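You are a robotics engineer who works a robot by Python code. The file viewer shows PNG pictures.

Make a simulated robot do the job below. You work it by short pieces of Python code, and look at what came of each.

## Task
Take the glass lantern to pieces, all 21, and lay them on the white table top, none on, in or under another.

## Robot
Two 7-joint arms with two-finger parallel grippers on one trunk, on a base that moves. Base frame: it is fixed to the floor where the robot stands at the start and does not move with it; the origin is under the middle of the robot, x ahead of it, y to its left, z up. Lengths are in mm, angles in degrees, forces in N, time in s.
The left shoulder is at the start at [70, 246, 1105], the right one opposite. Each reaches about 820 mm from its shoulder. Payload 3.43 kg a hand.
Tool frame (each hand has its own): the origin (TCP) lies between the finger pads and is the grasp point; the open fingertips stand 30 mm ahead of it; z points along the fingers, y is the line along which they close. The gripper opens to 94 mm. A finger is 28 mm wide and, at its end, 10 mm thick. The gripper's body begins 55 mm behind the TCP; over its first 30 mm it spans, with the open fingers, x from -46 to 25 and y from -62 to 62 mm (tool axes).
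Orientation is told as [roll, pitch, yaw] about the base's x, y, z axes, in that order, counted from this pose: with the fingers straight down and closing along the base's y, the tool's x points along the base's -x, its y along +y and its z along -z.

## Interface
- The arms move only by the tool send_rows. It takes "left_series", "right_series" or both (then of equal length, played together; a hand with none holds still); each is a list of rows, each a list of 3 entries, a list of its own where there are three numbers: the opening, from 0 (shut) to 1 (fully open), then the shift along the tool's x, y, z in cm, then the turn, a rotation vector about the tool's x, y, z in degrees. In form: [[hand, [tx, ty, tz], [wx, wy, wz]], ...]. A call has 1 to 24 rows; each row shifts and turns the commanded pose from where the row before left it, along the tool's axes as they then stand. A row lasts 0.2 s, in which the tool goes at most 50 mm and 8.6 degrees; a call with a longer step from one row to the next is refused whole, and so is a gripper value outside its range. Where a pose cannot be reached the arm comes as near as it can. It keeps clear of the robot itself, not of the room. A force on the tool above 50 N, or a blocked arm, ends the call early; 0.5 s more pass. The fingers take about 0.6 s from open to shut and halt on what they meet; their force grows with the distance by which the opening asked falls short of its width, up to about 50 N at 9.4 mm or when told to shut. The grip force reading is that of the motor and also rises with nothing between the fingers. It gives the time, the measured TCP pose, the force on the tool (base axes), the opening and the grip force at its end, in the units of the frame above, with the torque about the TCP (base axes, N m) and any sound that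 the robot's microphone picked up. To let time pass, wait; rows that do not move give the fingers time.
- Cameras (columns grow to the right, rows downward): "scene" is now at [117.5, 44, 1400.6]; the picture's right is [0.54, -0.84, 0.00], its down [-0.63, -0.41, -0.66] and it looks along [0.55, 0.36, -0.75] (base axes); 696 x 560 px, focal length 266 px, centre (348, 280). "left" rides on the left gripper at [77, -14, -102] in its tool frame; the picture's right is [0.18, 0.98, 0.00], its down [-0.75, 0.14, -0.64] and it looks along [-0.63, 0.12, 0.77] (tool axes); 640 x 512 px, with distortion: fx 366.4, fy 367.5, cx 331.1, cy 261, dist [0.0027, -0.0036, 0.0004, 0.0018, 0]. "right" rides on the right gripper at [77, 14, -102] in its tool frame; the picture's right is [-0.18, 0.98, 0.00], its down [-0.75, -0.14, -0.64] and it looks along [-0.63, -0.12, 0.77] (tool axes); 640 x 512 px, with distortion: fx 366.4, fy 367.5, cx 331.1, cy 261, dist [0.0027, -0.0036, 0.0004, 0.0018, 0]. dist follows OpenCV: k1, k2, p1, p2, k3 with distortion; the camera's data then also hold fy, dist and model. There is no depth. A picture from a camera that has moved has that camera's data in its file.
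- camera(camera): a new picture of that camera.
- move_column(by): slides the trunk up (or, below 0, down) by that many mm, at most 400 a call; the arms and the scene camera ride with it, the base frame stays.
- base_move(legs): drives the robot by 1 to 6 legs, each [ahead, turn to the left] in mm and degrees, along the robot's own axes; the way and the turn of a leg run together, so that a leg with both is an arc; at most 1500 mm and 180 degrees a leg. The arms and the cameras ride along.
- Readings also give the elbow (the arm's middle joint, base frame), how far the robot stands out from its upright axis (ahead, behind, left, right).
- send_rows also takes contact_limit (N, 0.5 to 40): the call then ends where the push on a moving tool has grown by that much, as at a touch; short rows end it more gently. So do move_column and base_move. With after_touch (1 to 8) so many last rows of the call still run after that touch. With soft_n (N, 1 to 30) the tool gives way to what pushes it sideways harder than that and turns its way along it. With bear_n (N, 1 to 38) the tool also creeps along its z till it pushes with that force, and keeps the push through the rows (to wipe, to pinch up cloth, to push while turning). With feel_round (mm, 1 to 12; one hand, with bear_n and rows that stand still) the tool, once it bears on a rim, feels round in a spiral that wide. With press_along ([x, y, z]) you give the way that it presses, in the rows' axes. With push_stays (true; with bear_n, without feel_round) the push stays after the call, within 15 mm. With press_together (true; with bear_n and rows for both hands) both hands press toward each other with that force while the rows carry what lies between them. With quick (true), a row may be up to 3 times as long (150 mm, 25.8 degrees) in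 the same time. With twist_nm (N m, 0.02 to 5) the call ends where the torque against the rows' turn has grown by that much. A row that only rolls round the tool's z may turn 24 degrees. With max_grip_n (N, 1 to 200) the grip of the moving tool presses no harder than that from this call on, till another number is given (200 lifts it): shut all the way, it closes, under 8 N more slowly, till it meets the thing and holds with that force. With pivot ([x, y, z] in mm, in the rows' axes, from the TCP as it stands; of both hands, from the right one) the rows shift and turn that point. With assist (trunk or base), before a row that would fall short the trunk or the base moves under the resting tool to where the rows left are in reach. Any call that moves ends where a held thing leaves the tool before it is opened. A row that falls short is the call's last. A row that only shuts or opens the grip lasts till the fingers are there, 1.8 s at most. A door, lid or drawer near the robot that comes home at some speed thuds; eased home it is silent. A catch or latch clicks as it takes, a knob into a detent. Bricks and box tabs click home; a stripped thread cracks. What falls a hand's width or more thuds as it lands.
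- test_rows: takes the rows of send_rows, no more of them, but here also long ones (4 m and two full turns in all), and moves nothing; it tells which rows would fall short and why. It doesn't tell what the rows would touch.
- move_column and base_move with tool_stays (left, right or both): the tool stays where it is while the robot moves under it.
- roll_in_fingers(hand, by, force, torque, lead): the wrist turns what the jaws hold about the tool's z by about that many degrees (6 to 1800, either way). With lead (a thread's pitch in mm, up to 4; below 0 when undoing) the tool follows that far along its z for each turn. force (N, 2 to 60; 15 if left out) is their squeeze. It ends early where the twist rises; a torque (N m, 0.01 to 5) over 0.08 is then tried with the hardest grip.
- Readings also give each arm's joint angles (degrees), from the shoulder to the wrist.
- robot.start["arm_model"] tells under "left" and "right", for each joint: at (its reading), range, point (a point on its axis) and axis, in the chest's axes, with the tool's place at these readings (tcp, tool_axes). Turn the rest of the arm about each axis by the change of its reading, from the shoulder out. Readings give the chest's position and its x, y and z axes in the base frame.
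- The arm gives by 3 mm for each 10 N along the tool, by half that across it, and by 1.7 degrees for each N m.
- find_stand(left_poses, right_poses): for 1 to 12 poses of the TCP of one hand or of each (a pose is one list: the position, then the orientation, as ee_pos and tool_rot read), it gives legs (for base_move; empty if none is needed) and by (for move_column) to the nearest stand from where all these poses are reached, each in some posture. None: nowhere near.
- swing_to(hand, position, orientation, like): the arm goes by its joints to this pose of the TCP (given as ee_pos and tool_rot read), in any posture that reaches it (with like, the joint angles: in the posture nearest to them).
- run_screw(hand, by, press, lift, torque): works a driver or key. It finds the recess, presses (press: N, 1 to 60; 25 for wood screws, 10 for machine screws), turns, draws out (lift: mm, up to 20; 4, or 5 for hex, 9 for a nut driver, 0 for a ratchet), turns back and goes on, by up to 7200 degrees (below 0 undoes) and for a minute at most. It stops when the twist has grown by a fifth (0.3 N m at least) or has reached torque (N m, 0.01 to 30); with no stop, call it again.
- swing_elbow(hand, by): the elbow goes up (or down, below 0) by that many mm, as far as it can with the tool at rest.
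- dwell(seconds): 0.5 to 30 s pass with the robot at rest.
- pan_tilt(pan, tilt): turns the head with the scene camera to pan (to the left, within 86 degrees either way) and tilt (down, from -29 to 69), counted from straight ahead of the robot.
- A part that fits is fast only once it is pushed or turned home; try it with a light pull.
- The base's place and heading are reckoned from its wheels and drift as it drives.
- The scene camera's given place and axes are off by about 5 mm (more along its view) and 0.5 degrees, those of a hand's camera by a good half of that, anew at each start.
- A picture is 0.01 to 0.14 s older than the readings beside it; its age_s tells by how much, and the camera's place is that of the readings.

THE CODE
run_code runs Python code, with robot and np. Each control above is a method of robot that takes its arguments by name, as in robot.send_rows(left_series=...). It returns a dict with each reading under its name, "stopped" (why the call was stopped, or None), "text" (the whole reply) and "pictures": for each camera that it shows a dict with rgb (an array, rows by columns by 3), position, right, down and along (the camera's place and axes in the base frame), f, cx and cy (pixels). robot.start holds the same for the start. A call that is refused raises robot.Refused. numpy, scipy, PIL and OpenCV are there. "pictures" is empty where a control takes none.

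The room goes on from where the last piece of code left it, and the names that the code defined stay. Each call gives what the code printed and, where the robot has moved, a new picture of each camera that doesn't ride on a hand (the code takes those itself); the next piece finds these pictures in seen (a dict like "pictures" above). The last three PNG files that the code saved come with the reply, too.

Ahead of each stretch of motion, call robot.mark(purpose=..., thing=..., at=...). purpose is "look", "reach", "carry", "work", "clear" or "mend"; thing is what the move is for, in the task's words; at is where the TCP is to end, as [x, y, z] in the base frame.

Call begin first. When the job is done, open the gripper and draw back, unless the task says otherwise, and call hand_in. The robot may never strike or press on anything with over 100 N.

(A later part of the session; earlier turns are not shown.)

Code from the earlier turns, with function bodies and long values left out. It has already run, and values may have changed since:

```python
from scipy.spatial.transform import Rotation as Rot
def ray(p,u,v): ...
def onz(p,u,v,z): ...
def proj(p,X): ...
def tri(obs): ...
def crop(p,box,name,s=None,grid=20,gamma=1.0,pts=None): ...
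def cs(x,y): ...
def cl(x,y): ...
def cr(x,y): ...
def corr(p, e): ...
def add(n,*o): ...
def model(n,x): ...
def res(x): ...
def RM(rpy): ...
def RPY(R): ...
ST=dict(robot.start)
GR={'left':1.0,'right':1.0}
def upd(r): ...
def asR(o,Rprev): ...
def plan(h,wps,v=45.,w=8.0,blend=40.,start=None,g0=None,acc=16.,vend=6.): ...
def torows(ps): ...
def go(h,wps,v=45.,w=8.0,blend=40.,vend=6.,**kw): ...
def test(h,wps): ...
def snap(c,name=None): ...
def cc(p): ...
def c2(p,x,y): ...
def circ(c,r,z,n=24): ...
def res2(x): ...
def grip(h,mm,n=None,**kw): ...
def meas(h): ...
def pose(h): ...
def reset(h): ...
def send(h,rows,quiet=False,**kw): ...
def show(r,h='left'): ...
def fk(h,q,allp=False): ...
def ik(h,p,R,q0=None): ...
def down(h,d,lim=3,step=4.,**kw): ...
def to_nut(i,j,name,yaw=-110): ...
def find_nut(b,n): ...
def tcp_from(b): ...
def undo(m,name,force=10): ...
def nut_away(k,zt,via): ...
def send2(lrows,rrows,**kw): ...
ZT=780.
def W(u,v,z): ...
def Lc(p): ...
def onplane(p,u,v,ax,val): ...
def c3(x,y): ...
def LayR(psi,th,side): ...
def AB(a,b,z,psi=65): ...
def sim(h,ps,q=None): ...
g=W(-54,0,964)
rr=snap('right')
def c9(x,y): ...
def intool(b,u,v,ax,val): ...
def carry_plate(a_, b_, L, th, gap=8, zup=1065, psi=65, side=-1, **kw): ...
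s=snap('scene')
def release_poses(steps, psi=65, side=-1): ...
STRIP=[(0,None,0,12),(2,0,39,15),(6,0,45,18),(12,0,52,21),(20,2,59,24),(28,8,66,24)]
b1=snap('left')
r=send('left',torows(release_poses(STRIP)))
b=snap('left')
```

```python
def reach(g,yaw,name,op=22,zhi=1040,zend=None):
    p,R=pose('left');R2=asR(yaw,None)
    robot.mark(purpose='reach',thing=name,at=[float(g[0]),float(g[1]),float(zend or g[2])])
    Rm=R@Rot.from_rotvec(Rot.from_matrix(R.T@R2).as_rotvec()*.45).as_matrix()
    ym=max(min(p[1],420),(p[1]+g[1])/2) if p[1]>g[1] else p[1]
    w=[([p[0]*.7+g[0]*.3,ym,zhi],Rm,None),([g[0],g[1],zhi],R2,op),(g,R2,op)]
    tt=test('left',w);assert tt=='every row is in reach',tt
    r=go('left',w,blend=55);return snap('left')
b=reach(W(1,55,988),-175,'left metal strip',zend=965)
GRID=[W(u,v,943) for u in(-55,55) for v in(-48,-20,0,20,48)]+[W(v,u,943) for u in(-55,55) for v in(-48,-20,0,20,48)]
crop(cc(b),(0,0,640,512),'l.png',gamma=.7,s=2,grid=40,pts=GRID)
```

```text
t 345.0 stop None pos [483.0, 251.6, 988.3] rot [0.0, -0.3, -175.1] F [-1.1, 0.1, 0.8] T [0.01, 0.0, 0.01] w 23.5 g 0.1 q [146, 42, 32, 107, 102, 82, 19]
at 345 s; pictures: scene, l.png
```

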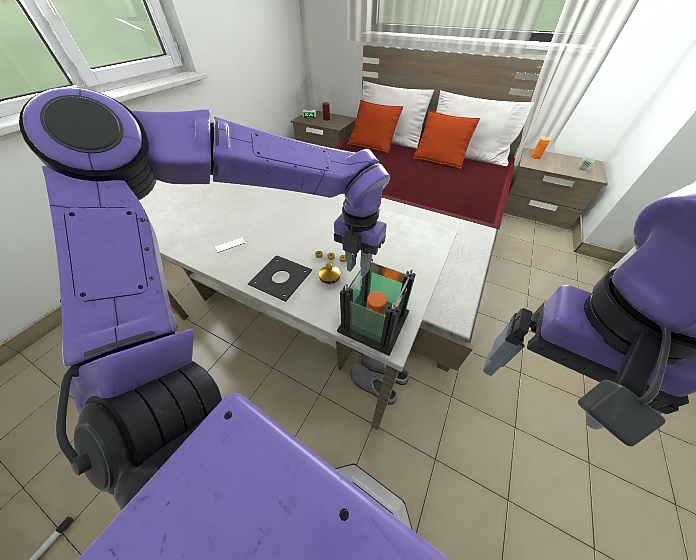

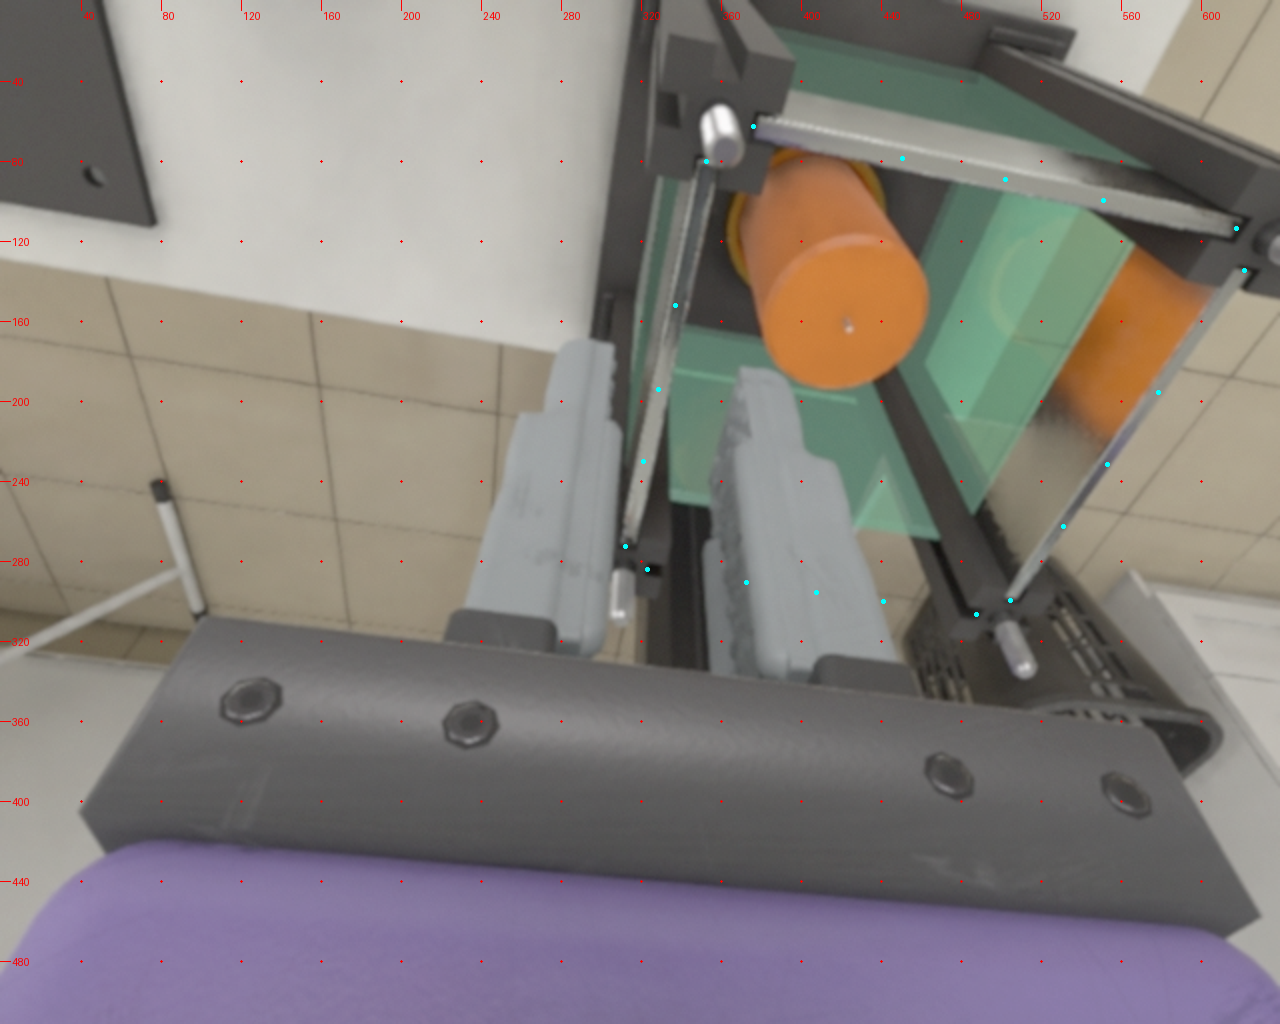

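```python
def take_strip(g,name,a_,b_):
    if np.linalg.norm(pose('left')[0]-g)>3: go('left',[(g,None,14)],v=15,quiet=True)
    r=grip('left',0,18); assert 2.5<r['left_width']<4.5
    robot.mark(purpose='carry',thing=name,at=AB(a_-44,b_,812).tolist())
    r=down('left',-40,5,step=5); assert not r['stopped']
    r=carry_plate(a_,b_,53,35,gap=8); assert not r['stopped']
    r=down('left',14,2,step=2.5); assert r['stopped'] and 807<r['left_ee_pos'][2]<817
    robot.mark(purpose='clear',thing=name,at=AB(a_-50,b_,826).tolist())
    r=send('left',torows(release_poses(STRIP)))
    b=snap('left');crop(b,(0,0,640,400),'l.png',gamma=.8,s=2,grid=40);return b
b=take_strip(W(1,55,965),'left metal strip',632,-278)
```

```text
t 347.1 stop None pos [486.1, 251.9, 963.8] rot [0.0, -0.2, -175.2] F [0.4, -0.7, -0.2] T [-0.02, -0.02, -0.03] w 2.9 g 20.4 q [143, 42, 32, 108, 101, 79, 21]
    ['left_mean force: [-0.09, -0.22, -0.27]']
t 349.2 stop None pos [484.8, 250.9, 1005.1] rot [0.0, -0.2, -175.2] F [-1.0, -0.6, 0.5] T [-0.02, -0.03, 0.0] w 2.9 g 20.6 q [148, 42, 33, 106, 102, 85, 17]
every row is in reach (array([112.,  48.,  11.,  70.,  41.,  49.,  20.]), array([8.4, 0. ]))
t 353.1 stop None pos [570.4, 662.1, 820.0] rot [-55.1, 0.1, 155.1] F [0.1, -0.4, -1.4] T [-0.03, 0.03, 0.0] w 2.9 g 20.9 q [113, 48, 10, 71, 41, 49, 21]
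t 354.7 stop stopped in row 6 (left hand): the force on the tool changed by as much as was asked; the commanded pose now lies on the row's line, as far along as the tool got pos [567.9, 662.9, 811.5] rot [-55.1, 0.0, 155.1] F [0.2, -0.1, -0.6] T [0.03, 0.03, -0.01] w 2.9 g 20.8 q [111, 47, 11, 70, 41, 48, 22]
    ["stopped in row 6 (left hand): the force on the tool changed by as much as was asked; the commanded pose now lies on the row's line, as far along as the tool got"]
tip height 1.2; t 356.7 stop None pos [566.6, 658.1, 825.1] rot [-24.0, 0.1, 155.0] F [0.0, 0.3, 0.9] T [0.04, 0.0, 0.01] w 23.9 g 0.0 q [108, 54, 27, 53, 93, 56, -44]
at 357 s; pictures: scene, l.png
```

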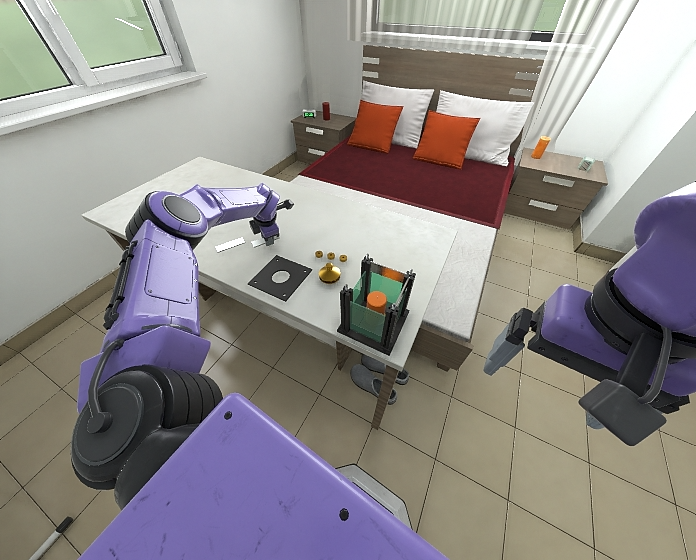

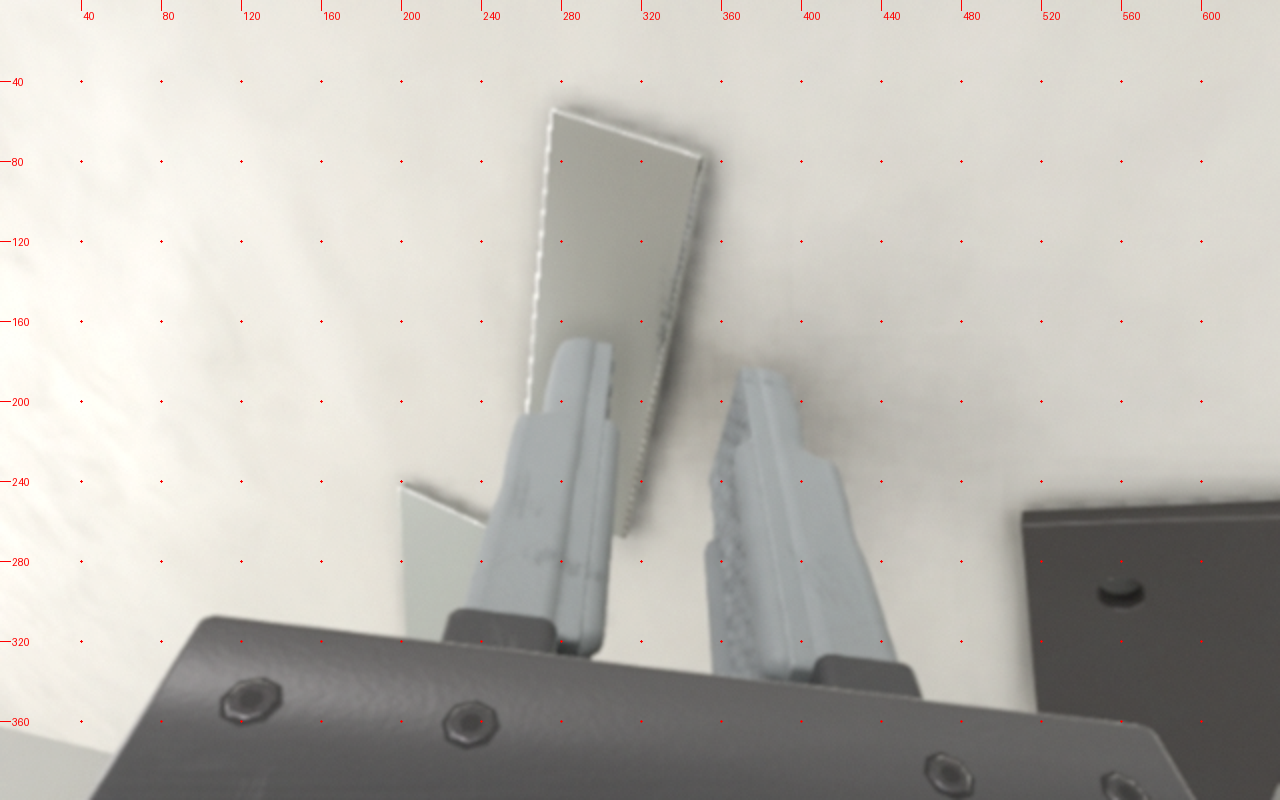

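```python
g=W(55.5,0,965)
b0=reach(g,-265,'far metal strip',op=20)
crop(cc(b0),(0,0,640,512),'l0.png',gamma=.7,s=2,grid=40,pts=GRID)
b=take_strip(g,'far metal strip',622,-160)
```

```text
t 360.4 stop None pos [544.2, 200.5, 965.7] rot [-0.1, -0.2, 95.5] F [0.1, 0.2, 0.6] T [0.0, -0.02, 0.0] w 20.7 g 0.0 q [131, 31, 41, 92, 103, 82, -70]
t 361.5 stop None pos [542.4, 201.0, 966.6] rot [0.0, -0.1, 95.3] F [-3.4, -0.2, 1.4] T [0.01, 0.07, -0.07] w 3.4 g 17.6 q [131, 31, 41, 92, 103, 82, -70]
    ['left_mean force: [-0.95, 0.11, 0.17]']
t 363.6 stop None pos [545.4, 202.2, 1005.2] rot [-0.1, -0.1, 95.4] F [-0.3, -0.8, -1.0] T [-0.02, 0.02, 0.0] w 2.9 g 17.0 q [135, 31, 42, 90, 104, 88, -73]
every row is in reach (array([167., 122.,  13.,  90., -13.,  74., -38.]), array([19.7,  0. ]))
t 367.9 stop None pos [460.8, 703.1, 818.5] rot [-54.8, -0.1, 154.8] F [0.2, 0.6, -0.4] T [0.02, -0.01, 0.0] w 2.9 g 16.7 q [162, 102, -1, 89, 0, 69, -17]
t 369.5 stop stopped in row 6 (left hand): the force on the tool changed by as much as was asked; the commanded pose now lies on the row's line, as far along as the tool got pos [461.9, 703.3, 812.3] rot [-54.9, -0.1, 154.9] F [-0.3, 0.6, 0.4] T [0.01, -0.02, -0.03] w 2.9 g 17.3 q [165, 103, -3, 88, -1, 69, -18]
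    ["stopped in row 6 (left hand): the force on the tool changed by as much as was asked; the commanded pose now lies on the row's line, as far along as the tool got"]
tip height 2.0; t 370.9 stop None pos [460.0, 704.3, 817.0] rot [-41.2, 0.0, 154.9] F [0.1, 0.2, 0.2] T [-0.01, 0.02, -0.02] w 20.9 g 0.1 q [170, 102, -2, 84, 19, 71, -35]
    ['left hand out of reach, approached as far as the arm can: row 4 (row 4: joint 1 at its end (1 is at the shoulder); short by 1.0 mm and 3.0 degrees)']
at 371 s; pictures: scene, l0.png, l.png
```

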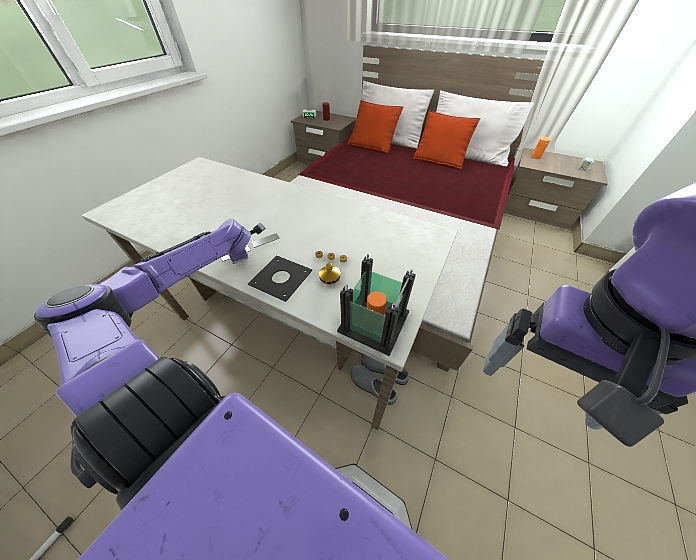

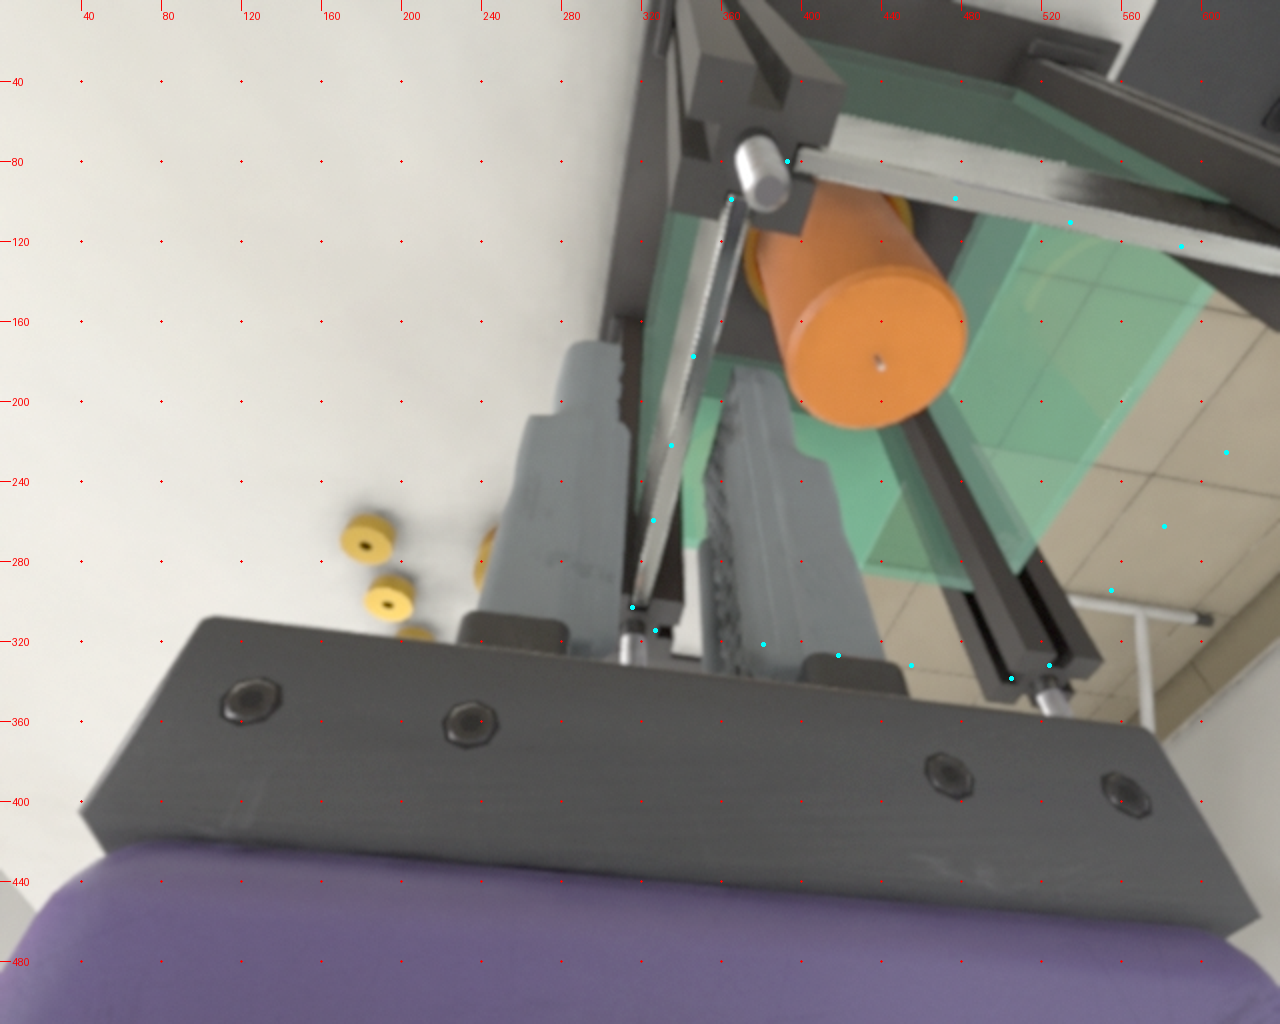

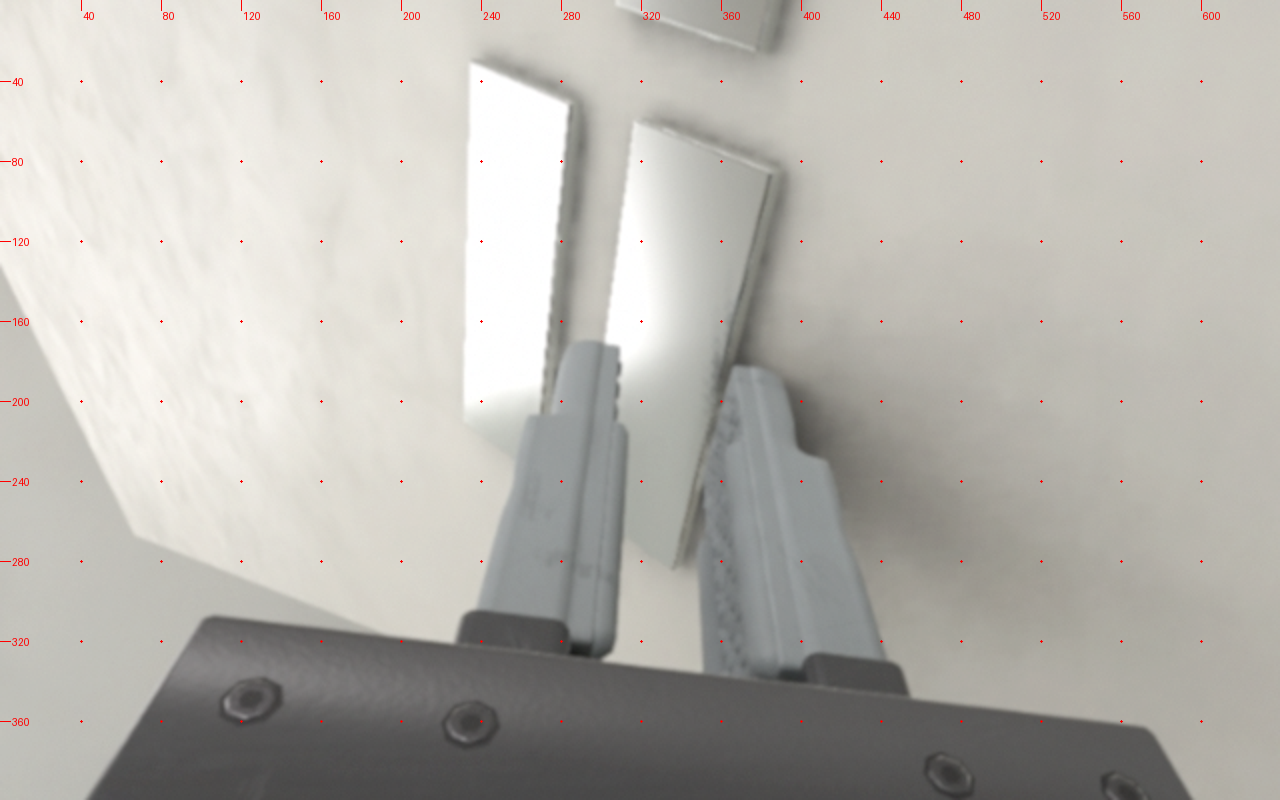

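```python
GR['left']=21/94
def reachw(g,yaw,op=22,zhi=1040):
    p,R=pose('left');R2=asR(yaw,None)
    Rm=R@Rot.from_rotvec(Rot.from_matrix(R.T@R2).as_rotvec()*.45).as_matrix()
    ym=max(min(p[1],420),(p[1]+g[1])/2) if p[1]>g[1] else p[1]
    return [([p[0]*.7+g[0]*.3,ym,zhi],Rm,None),([g[0],g[1],zhi],R2,op),(g,R2,op)]
g=W(0,-55,965);w=reachw(g,-175)
print(ST['left_elbow'],test('left',w),sim('left',plan('left',w)))
print(robot.test_rows(left_series=torows(plan('left',w,blend=55))[:24])['text'])
p,R=pose('left')
w2=[(p+[25,-30,50],R,None),([540,480,1030],w[0][1],None)]+w[1:]
print(test('left',w2),sim('left',plan('left',w2)))
print(robot.test_rows(left_series=torows(plan('left',w2,blend=55))[:24])['text'])
```

```text
[87.3, 529.3, 1041.4] every row is in reach (array([118.,  39.,  65., 103.,  81.,  95.,  34.]), array([9.5, 0. ]))
every row is in reach
left hand would fall short: row 1, 2, 3 (row 1: joint 1 at its end (1 is at the shoulder); short by 58.0 mm and 0.0 degrees; another posture of the arm reaches the last pose; with assist the robot looks for a place from which the rows are in reach) (array([124.,  36.,  57., 103.,  89.,  88.,  35.]), array([16.7,  9. ]))
left hand would fall short: row 1, 2, 3, 4, 5, 6 (row 1: joint 1 at its end (1 is at the shoulder); short by 5.0 mm and 0.0 degrees; another posture of the arm reaches the last pose; with assist the robot looks for a place from which the rows are in reach)
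at 371 s; pictures: scene
```

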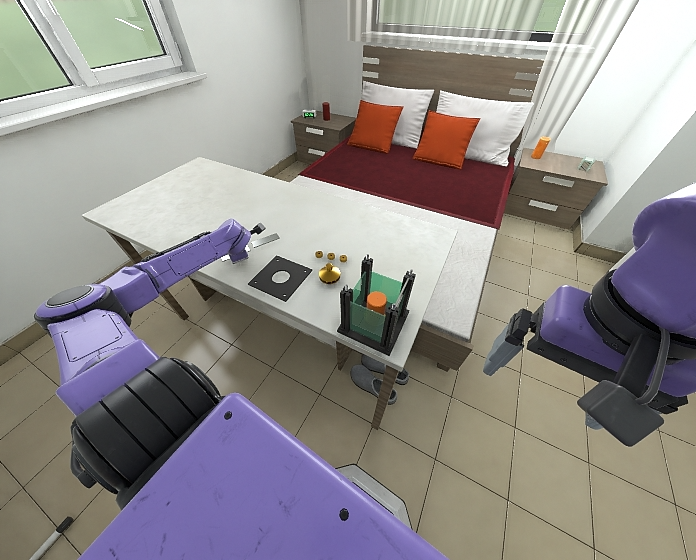

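```python
OK='every row is in reach'
def safe_go(h,w,v=45.,blend=55.,**kw):
    ps=plan(h,w,v=v,blend=blend);rows=torows(ps)
    k=int(np.ceil(len(rows)/24));tp=ps[::k]+([ps[-1]] if (len(ps)-1)%k else [])
    tt=robot.test_rows(**{h+'_series':torows(tp)[:24]})['text']
    assert tt==OK,tt
    return send(h,rows,**kw)
def reach(g,yaw,name,op=22,zhi=1040,zend=None):
    robot.mark(purpose='reach',thing=name,at=[float(g[0]),float(g[1]),float(zend or g[2])])
    safe_go('left',reachw(g,yaw,op,zhi));return snap('left')
STRIP=[(0,None,0,12),(2,0,39,15),(6,0,45,18),(12,0,52,21),(16,4,59,24),(20,14,66,24)]
g=W(-.5,-55,965)
b0=reach(g,-175,'right metal strip',op=20)
crop(cc(b0),(0,0,640,512),'l0.png',gamma=.7,s=2,grid=40,pts=GRID)
b=take_strip(g,'right metal strip',583,-283)
```

```text
t 375.1 stop None pos [494.0, 141.1, 967.0] rot [0.2, -0.1, -174.9] F [0.0, 0.1, -0.1] T [0.0, 0.0, -0.03] w 20.9 g 0.1 q [116, 39, 67, 102, 79, 97, 33]
t 376.4 stop None pos [493.8, 141.9, 968.0] rot [0.2, -0.1, -174.9] F [0.8, 0.2, 0.5] T [0.01, -0.05, 0.05] w 3.0 g 16.6 q [116, 39, 67, 102, 79, 97, 33]
    ['left_mean force: [0.21, 0.08, 0.2]']
t 378.5 stop None pos [494.2, 141.2, 1006.4] rot [0.2, -0.1, -174.9] F [0.1, -0.3, -0.6] T [0.01, 0.04, -0.02] w 3.0 g 15.9 q [120, 39, 68, 101, 81, 102, 30]
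every row is in reach (array([110.,  61.,  30.,  82.,  21.,  68.,  10.]), array([7.9, 0. ]))
t 382.7 stop None pos [556.4, 615.8, 819.6] rot [-54.7, 0.2, 155.0] F [0.3, -0.2, -0.2] T [0.01, -0.01, 0.0] w 3.0 g 16.3 q [110, 61, 30, 83, 22, 68, 10]
t 384.3 stop stopped in row 6 (left hand): the force on the tool changed by as much as was asked; the commanded pose now lies on the row's line, as far along as the tool got pos [556.3, 616.3, 811.6] rot [-54.7, 0.1, 155.0] F [0.1, -0.7, 0.3] T [-0.01, 0.01, -0.02] w 3.1 g 16.9 q [109, 60, 30, 82, 22, 67, 11]
    ["stopped in row 6 (left hand): the force on the tool changed by as much as was asked; the commanded pose now lies on the row's line, as far along as the tool got"]
tip height 1.3; t 386.4 stop None pos [555.7, 618.7, 833.5] rot [-24.2, -0.2, 155.0] F [-0.6, -0.4, -0.3] T [-0.01, 0.02, -0.01] w 24.2 g 0.1 q [111, 62, 39, 67, 70, 65, -34]
at 386 s; pictures: scene, l0.png, l.png
```

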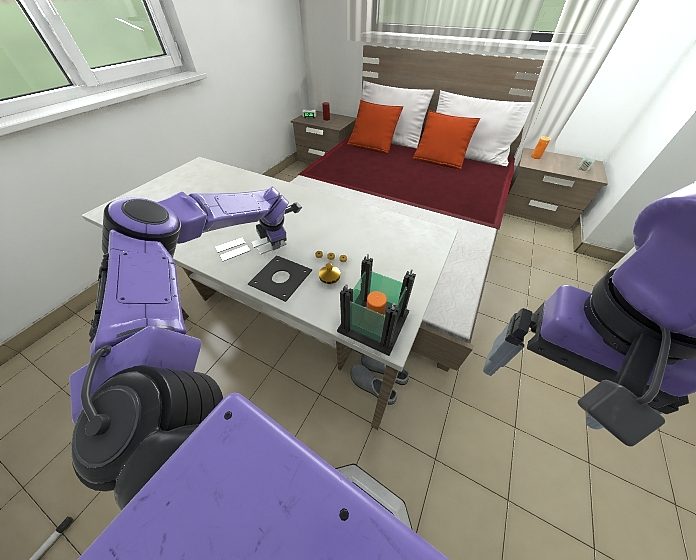

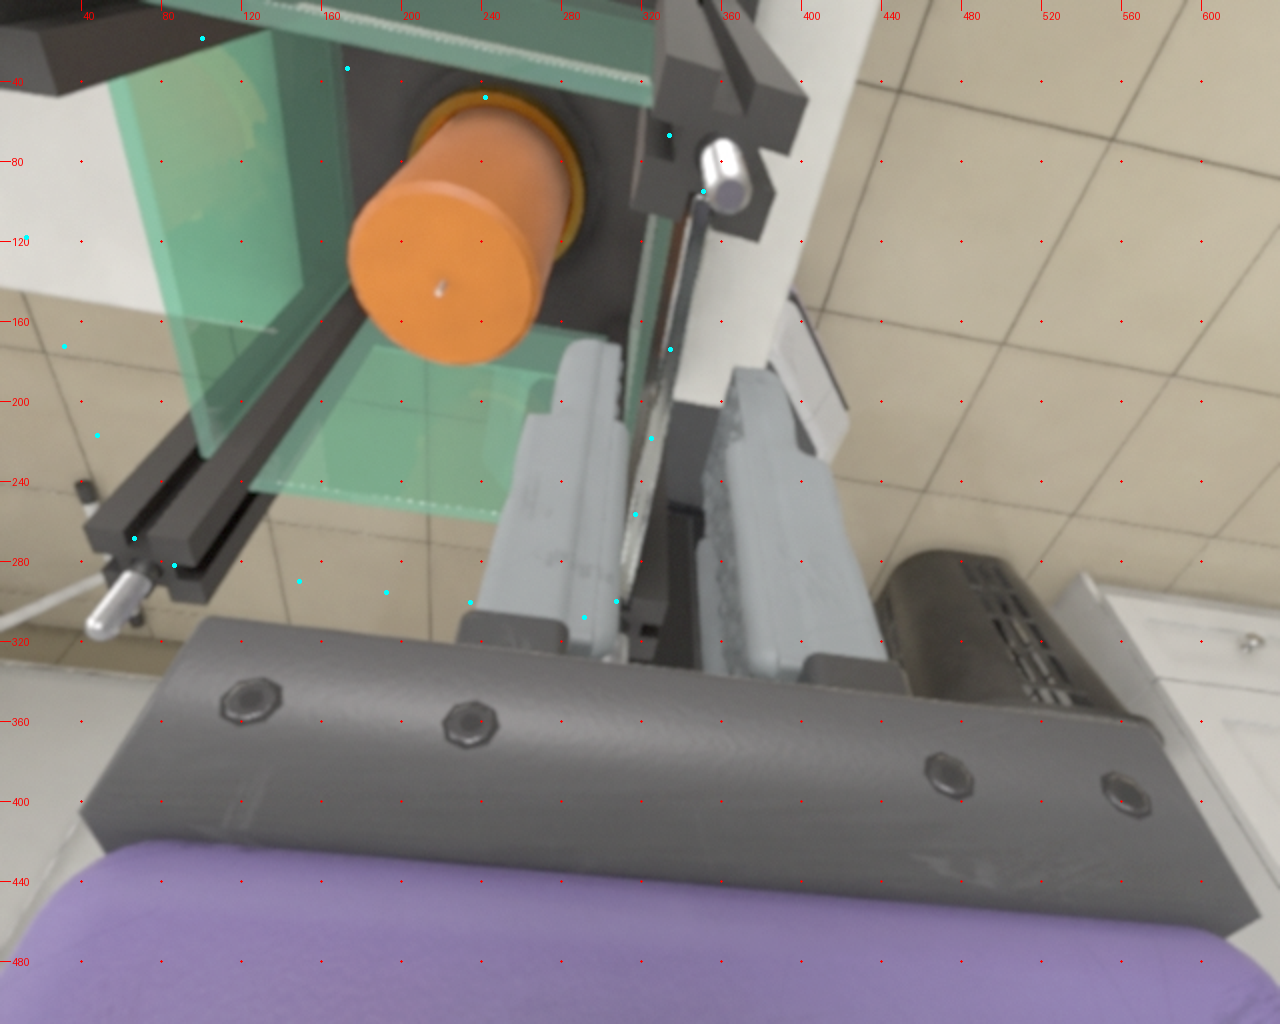

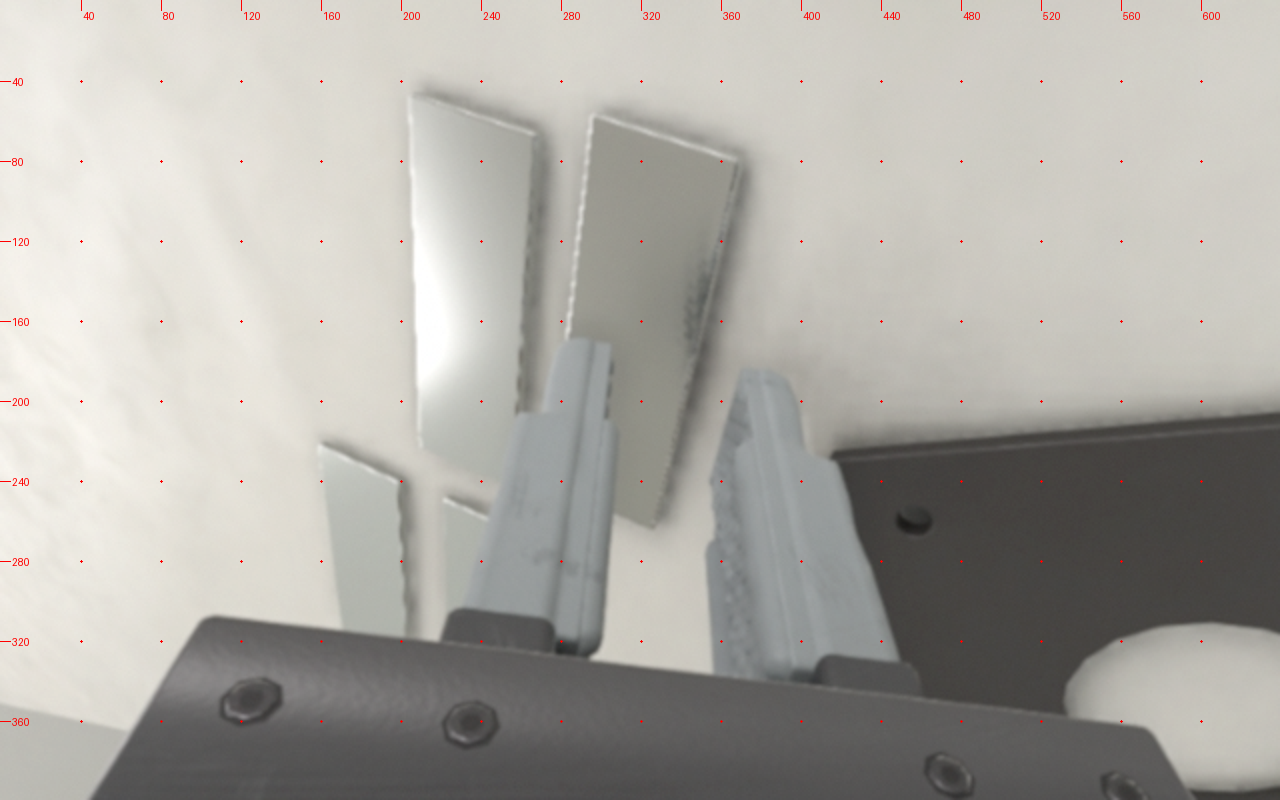

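```python
GRID=[W(u,v,911) for u in(-55,55) for v in(-40,-20,0,20,40)]+[W(v,u,911) for u in(-55,55) for v in(-40,-20,0,20,40)]+[W(u,v,962) for u in(-55,55) for v in (-55,55)]+[W(u,v,788) for u in(-55,55) for v in (-20,0,20)]
b0=reach(W(0,55,958),-175,'left glass pane',op=20,zend=926)
crop(cc(b0),(0,0,640,512),'l0.png',gamma=.7,s=2,grid=40,pts=GRID);print(tcp_from(b0),pose('left')[0],W(0,55,958))
```

```text
t 390.0 stop None pos [481.9, 252.4, 958.6] rot [0.0, 0.1, -175.1] F [-0.2, 0.4, -0.3] T [0.01, -0.03, 0.0] w 21.1 g 0.0 q [127, 54, 53, 109, 80, 94, 23]
(array([480.9, 250.9, 957.5]), array([-5.00e-02,  1.00e-01, -1.75e+02])) [482.09841891 251.71246154 958.2       ] [482.19762836 251.3686923  958.        ]
at 390 s; pictures: scene, l0.png
```

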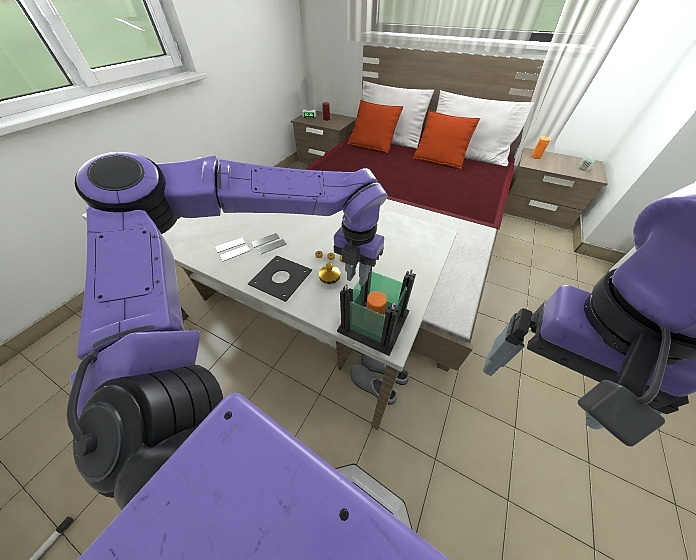

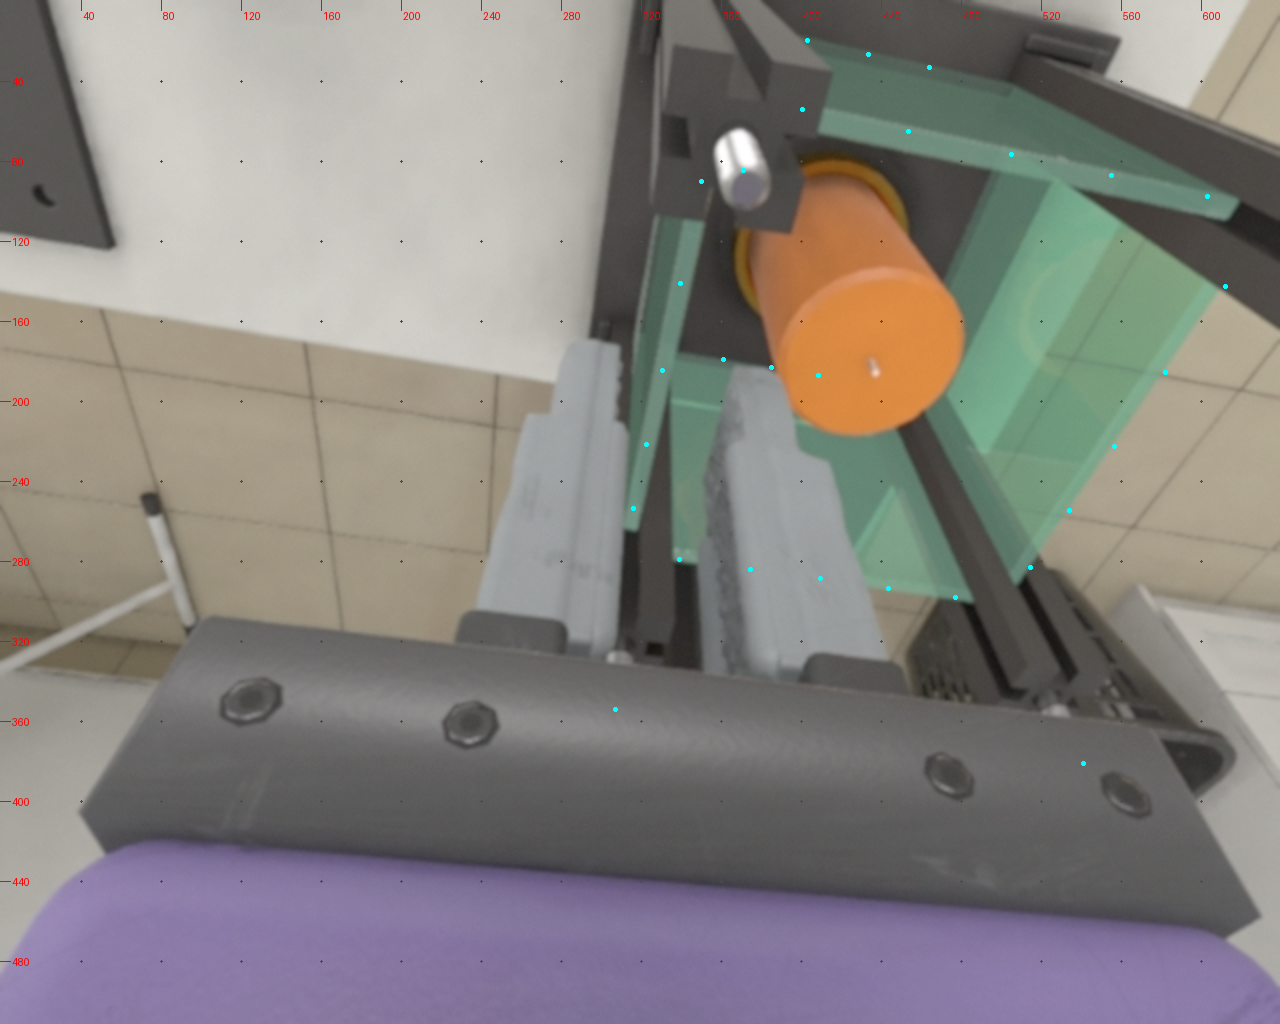

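```python
def pull_pane(g,yaw,name,at):
    go('left',[(g,yaw,14)],v=15,quiet=True)
    r=grip('left',0,18); assert 2<r['left_width']<5
    z=(pose('left')[0][2]+r['left_ee_pos'][2])/2
    robot.mark(purpose='carry',thing=name,at=at.tolist())
    r=down('left',-110,6,step=5)
    if not r['stopped']: r=down('left',-55,6,step=5)
    return r,z
r,zg=pull_pane(W(0,55.3,926),-175,'left glass pane',AB(715,-50,836))
b=snap('left');crop(b,(0,0,640,400),'l.png',gamma=.8,s=2,grid=40)
s=snap('scene'); crop(s,(300,200,440,360),'s.png',gamma=.8)
```

```text
t 391.9 stop None pos [482.0, 251.6, 927.6] rot [0.0, 0.1, -175.1] F [0.4, 0.5, 0.1] T [0.0, -0.05, 0.02] w 3.4 g 16.9 q [123, 54, 52, 109, 79, 90, 25]
    ['left_mean force: [0.03, -0.26, -0.03]']
t 396.8 stop None pos [480.8, 251.2, 1037.4] rot [0.0, 0.1, -175.1] F [-0.7, 0.0, -0.8] T [-0.01, 0.01, -0.02] w 3.4 g 16.7 q [136, 52, 54, 105, 83, 105, 15]
t 399.4 stop None pos [480.8, 251.4, 1091.3] rot [0.0, 0.1, -175.1] F [0.0, 0.4, -1.8] T [0.04, 0.03, 0.04] w 3.4 g 17.4 q [141, 50, 55, 100, 84, 112, 10]
at 399 s; pictures: scene, l.png, s.png
```

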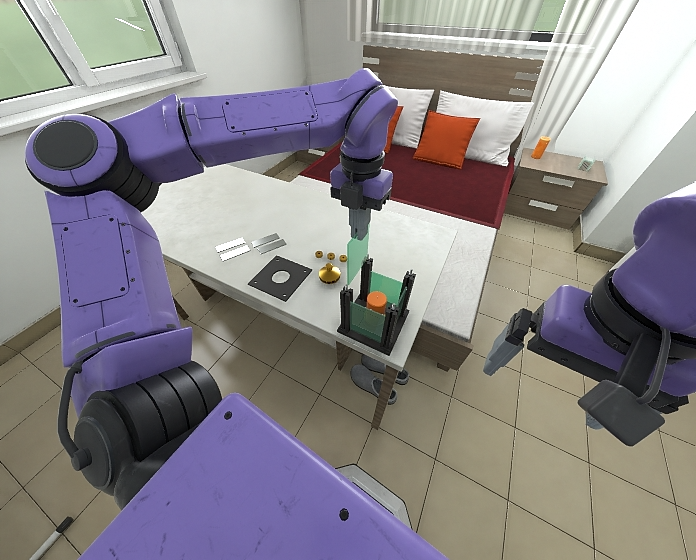

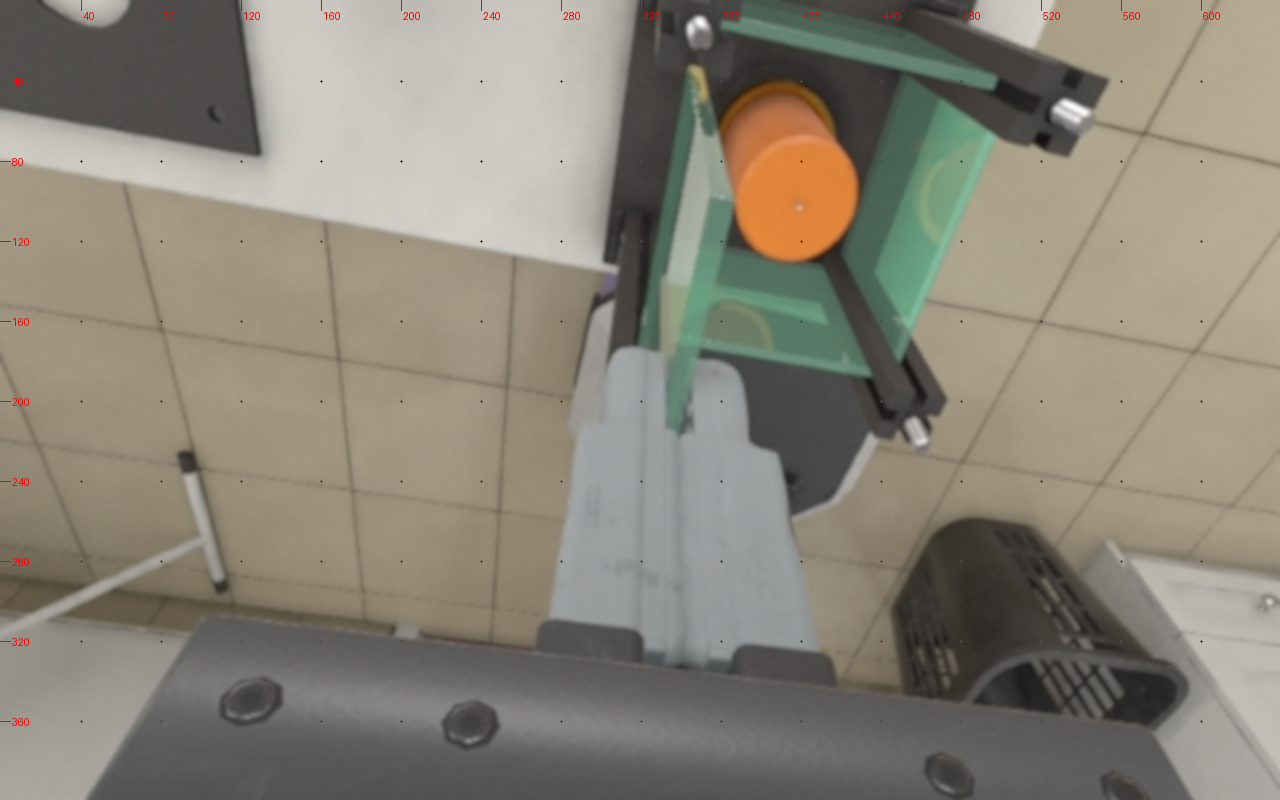

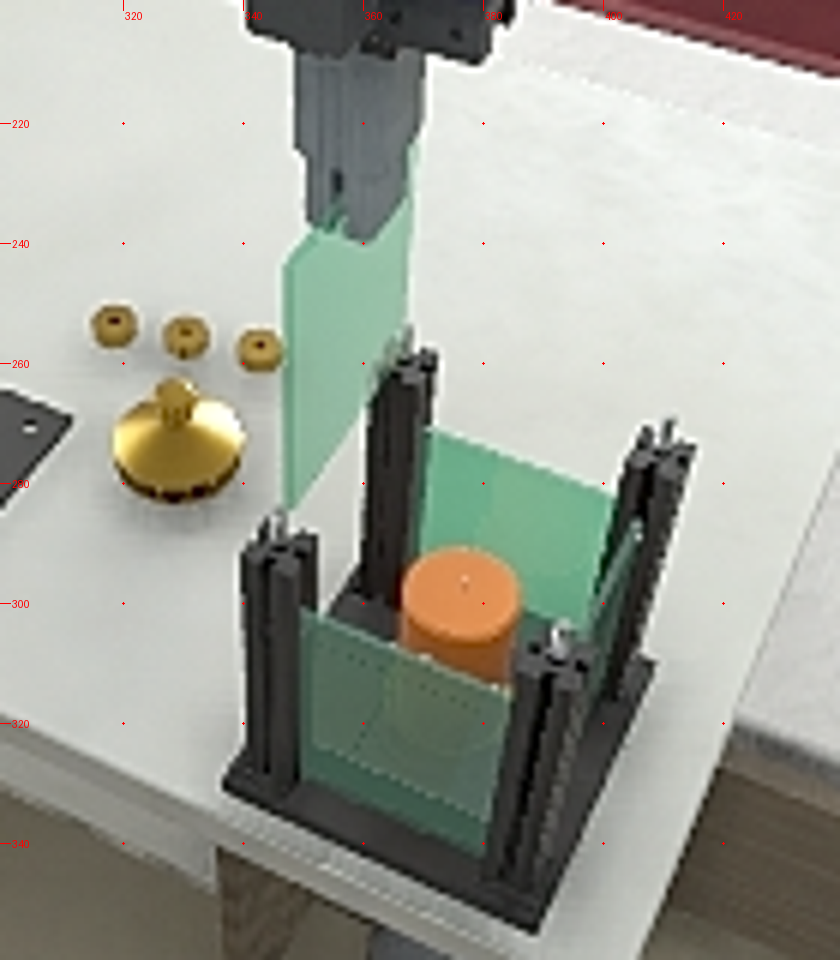

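```python
print(zg,intool(b,359.5,97.5,2,zg-911),intool(b,347,33,0,48))
print([onplane(cc(s),300+x/6-.5,200+y/6-.5,1,55) for x,y in [(288,265),(289,512)]])
def rel_poses(p,R,steps,psi=65,side=-1,g0=0):
    d=np.array([np.cos(np.radians(psi)),np.sin(np.radians(psi)),0])
    th0=np.degrees(np.arcsin(-R[2,2]));nn=lambda th:np.sin(np.radians(th))*d+[0,0,np.cos(np.radians(th))]
    out=[(p,R,g0)]
    for back,hgt,th,w in steps:
        if hgt is None: out.append((p,R,w/94));F0=p+30*R[:,2]-(w/2+10)*nn(th0)
        else:
            F=F0-back*d;F[2]=F0[2]+hgt;R2=LayR(psi,th,side);out.append((F-30*R2[:,2]+(w/2+10)*nn(th),R2,w/94))
    return out
def pane_steps(p,R):
    th=np.degrees(np.arcsin(-R[2,2]));w=2*((p[2]+30*R[2,2]-ZT-1.5)/np.cos(np.radians(th))-10)
    return [(0,None,0,x) for x in np.linspace(12,w,7)]+[(0,None,0,w),(2,0,th+2,w),(5,0,th+5,w),(8,0,th+8,w),(11,0,th+11,w),(14,0,th+13,w),(18,1,th+15,w),(24,6,th+17,w)]
def pane_w(a_,b_,L,th=23,gap=10,zup=1125,psi=65):
    R=LayR(psi,th,-1);t=AB(a_,b_,ZT+2+gap)-L*R[:,2];p,R1=pose('left')
    return [([p[0],p[1],zup],R1,None),([p[0]*.7+t[0]*.3,430,zup-15],R1@Rot.from_rotvec(Rot.from_matrix(R1.T@R).as_rotvec()*.35).as_matrix(),None),(t+[-10,-25,110],R,None),(t,R,None)]
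for a_,b_ in [(840,-50),(832,-165),(788,-280),(708,-395)]:
    w=pane_w(a_,b_,139,gap=0);ps=plan('left',w,blend=55);rp=rel_poses(w[-1][0],w[-1][1],pane_steps(w[-1][0],w[-1][1]))
    tp=ps[::2]+[ps[-1]]+rp[9::2]+[rp[-1]]
    print(a_,b_,len(ps),sim('left',ps),sim('left',ps+rp),robot.test_rows(left_series=torows(tp))['text'],pane_steps(w[-1][0],w[-1][1])[-1])
    print([AB(a_-i,b_+j,0)[:2].round() for i in(0,123) for j in(-48,48)])
```

```text
927.1500000000001 [47.5 -0.  16.2] [ 48.   -0.3 130.8]
[array([ -46.9,   55. , 1073. ]), array([-47. ,  55. , 953.8])]
840 -50 22 (array([167., 106.,   0.,  60.,  -3.,  37., -10.]), array([19.7,  4.5])) (array([167.,  99.,   0.,  59.,  35.,  43., -42.]), array([19.7,  8.5])) left hand would fall short: row 13, 14, 15, 16 (row 13: joint 1 at its end (1 is at the shoulder); short by 2.0 mm and 5.0 degrees; another posture of the arm reaches the last pose; with assist the robot looks for a place from which the rows are in reach) (24, 6, np.float64(40.0), np.float64(73.62187031109902))
[array([514., 966.]), array([ 427., 1006.]), array([462., 854.]), array([375., 895.])]
832 -165 20 (array([98., 63., 24., 51., 20., 38., 26.]), array([16.,  0.])) (array([105.,  65.,  27.,  49.,  62.,  34., -18.]), array([16.,  0.])) every row is in reach (24, 6, np.float64(40.0), np.float64(73.62187031109902))
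[array([615., 910.]), array([528., 951.]), array([563., 799.]), array([476., 839.])]
788 -280 19 (array([93., 50., 32., 48., 27., 49., 17.]), array([10.1,  0. ])) (array([ 97.,  54.,  39.,  47.,  55.,  46., -15.]), array([10.1,  0. ])) every row is in reach (24, 6, np.float64(40.0), np.float64(73.62187031109902))
[array([700., 822.]), array([613., 862.]), array([648., 710.]), array([561., 751.])]
708 -395 18 (array([91., 35., 34., 45., 33., 62., 11.]), array([8.1, 0. ])) (array([ 94.,  40.,  43.,  45.,  52.,  59., -11.]), array([8.1, 0. ])) every row is in reach (24, 6, np.float64(40.0), np.float64(73.62187031109902))
[array([771., 700.]), array([684., 741.]), array([719., 589.]), array([632., 630.])]
at 399 s; pictures: scene
```

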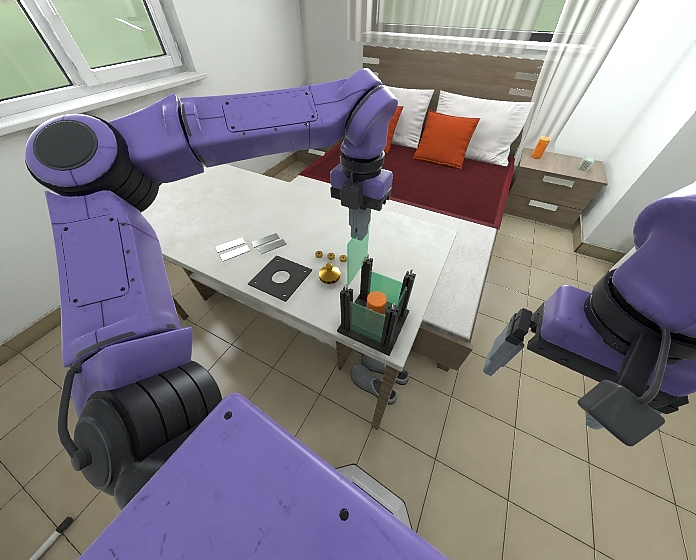

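```python
def pane_w(a_,b_,L,th=23,gap=10,zup=1125,psi=65,via=(560,480),fr=.4):
    R=LayR(psi,th,-1);t=AB(a_,b_,ZT+2+gap)-L*R[:,2];p,R1=pose('left')
    return [([p[0],p[1],zup],R1,None),([via[0],via[1],zup-35],R1@Rot.from_rotvec(Rot.from_matrix(R1.T@R).as_rotvec()*fr).as_matrix(),None),(t+[0,0,110],R,None),(t,R,None)]
def chk(a_,b_,**kw):
    w=pane_w(a_,b_,137,gap=0,**kw);ps=plan('left',w,blend=55);rp=rel_poses(w[-1][0],w[-1][1],pane_steps(w[-1][0],w[-1][1]))
    tp=ps[::2]+[ps[-1]]+rp[9::2]+[rp[-1]]
    tt=robot.test_rows(left_series=torows(tp))['text']
    print(a_,b_,kw,len(ps),sim('left',ps),sim('left',ps+rp),tt);return tt==OK
for a_ in (845,860):
    for via in [(520,480),(560,480),(590,520)]: chk(a_,-50,via=via)
```

```text
845 -50 {'via': (520, 480)} 22 (array([167., 105.,   0.,  59.,  -2.,  35., -10.]), array([20.2,  9.9])) (array([167.,  99.,   0.,  58.,  36.,  41., -42.]), array([20.2, 13.9])) every row is in reach
845 -50 {'via': (560, 480)} 23 (array([167., 105.,   0.,  59.,  -2.,  35., -10.]), array([19.6,  9.9])) (array([167.,  99.,   0.,  58.,  36.,  41., -42.]), array([19.6, 13.9])) every row is in reach
845 -50 {'via': (590, 520)} 23 (array([167., 105.,   0.,  59.,  -2.,  35., -10.]), array([20.2,  9.9])) (array([167.,  99.,   0.,  58.,  36.,  41., -42.]), array([20.2, 13.9])) every row is in reach
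860 -50 {'via': (520, 480)} 23 (array([167., 105.,   0.,  58.,  -1.,  32., -10.]), array([18.5, 21.6])) (array([167.,  99.,   0.,  57.,  38.,  39., -43.]), array([18.5, 25.7])) every row is in reach
860 -50 {'via': (560, 480)} 23 (array([167., 105.,   0.,  58.,  -1.,  32., -10.]), array([18.4, 21.6])) (array([167.,  99.,   0.,  57.,  38.,  39., -43.]), array([18.4, 25.7])) every row is in reach
860 -50 {'via': (590, 520)} 24 (array([167., 105.,   0.,  58.,  -1.,  32., -10.]), array([16.5, 21.6])) (array([167.,  99.,   0.,  57.,  38.,  39., -43.]), array([16.5, 25.7])) every row is in reach
at 399 s; pictures: scene
```

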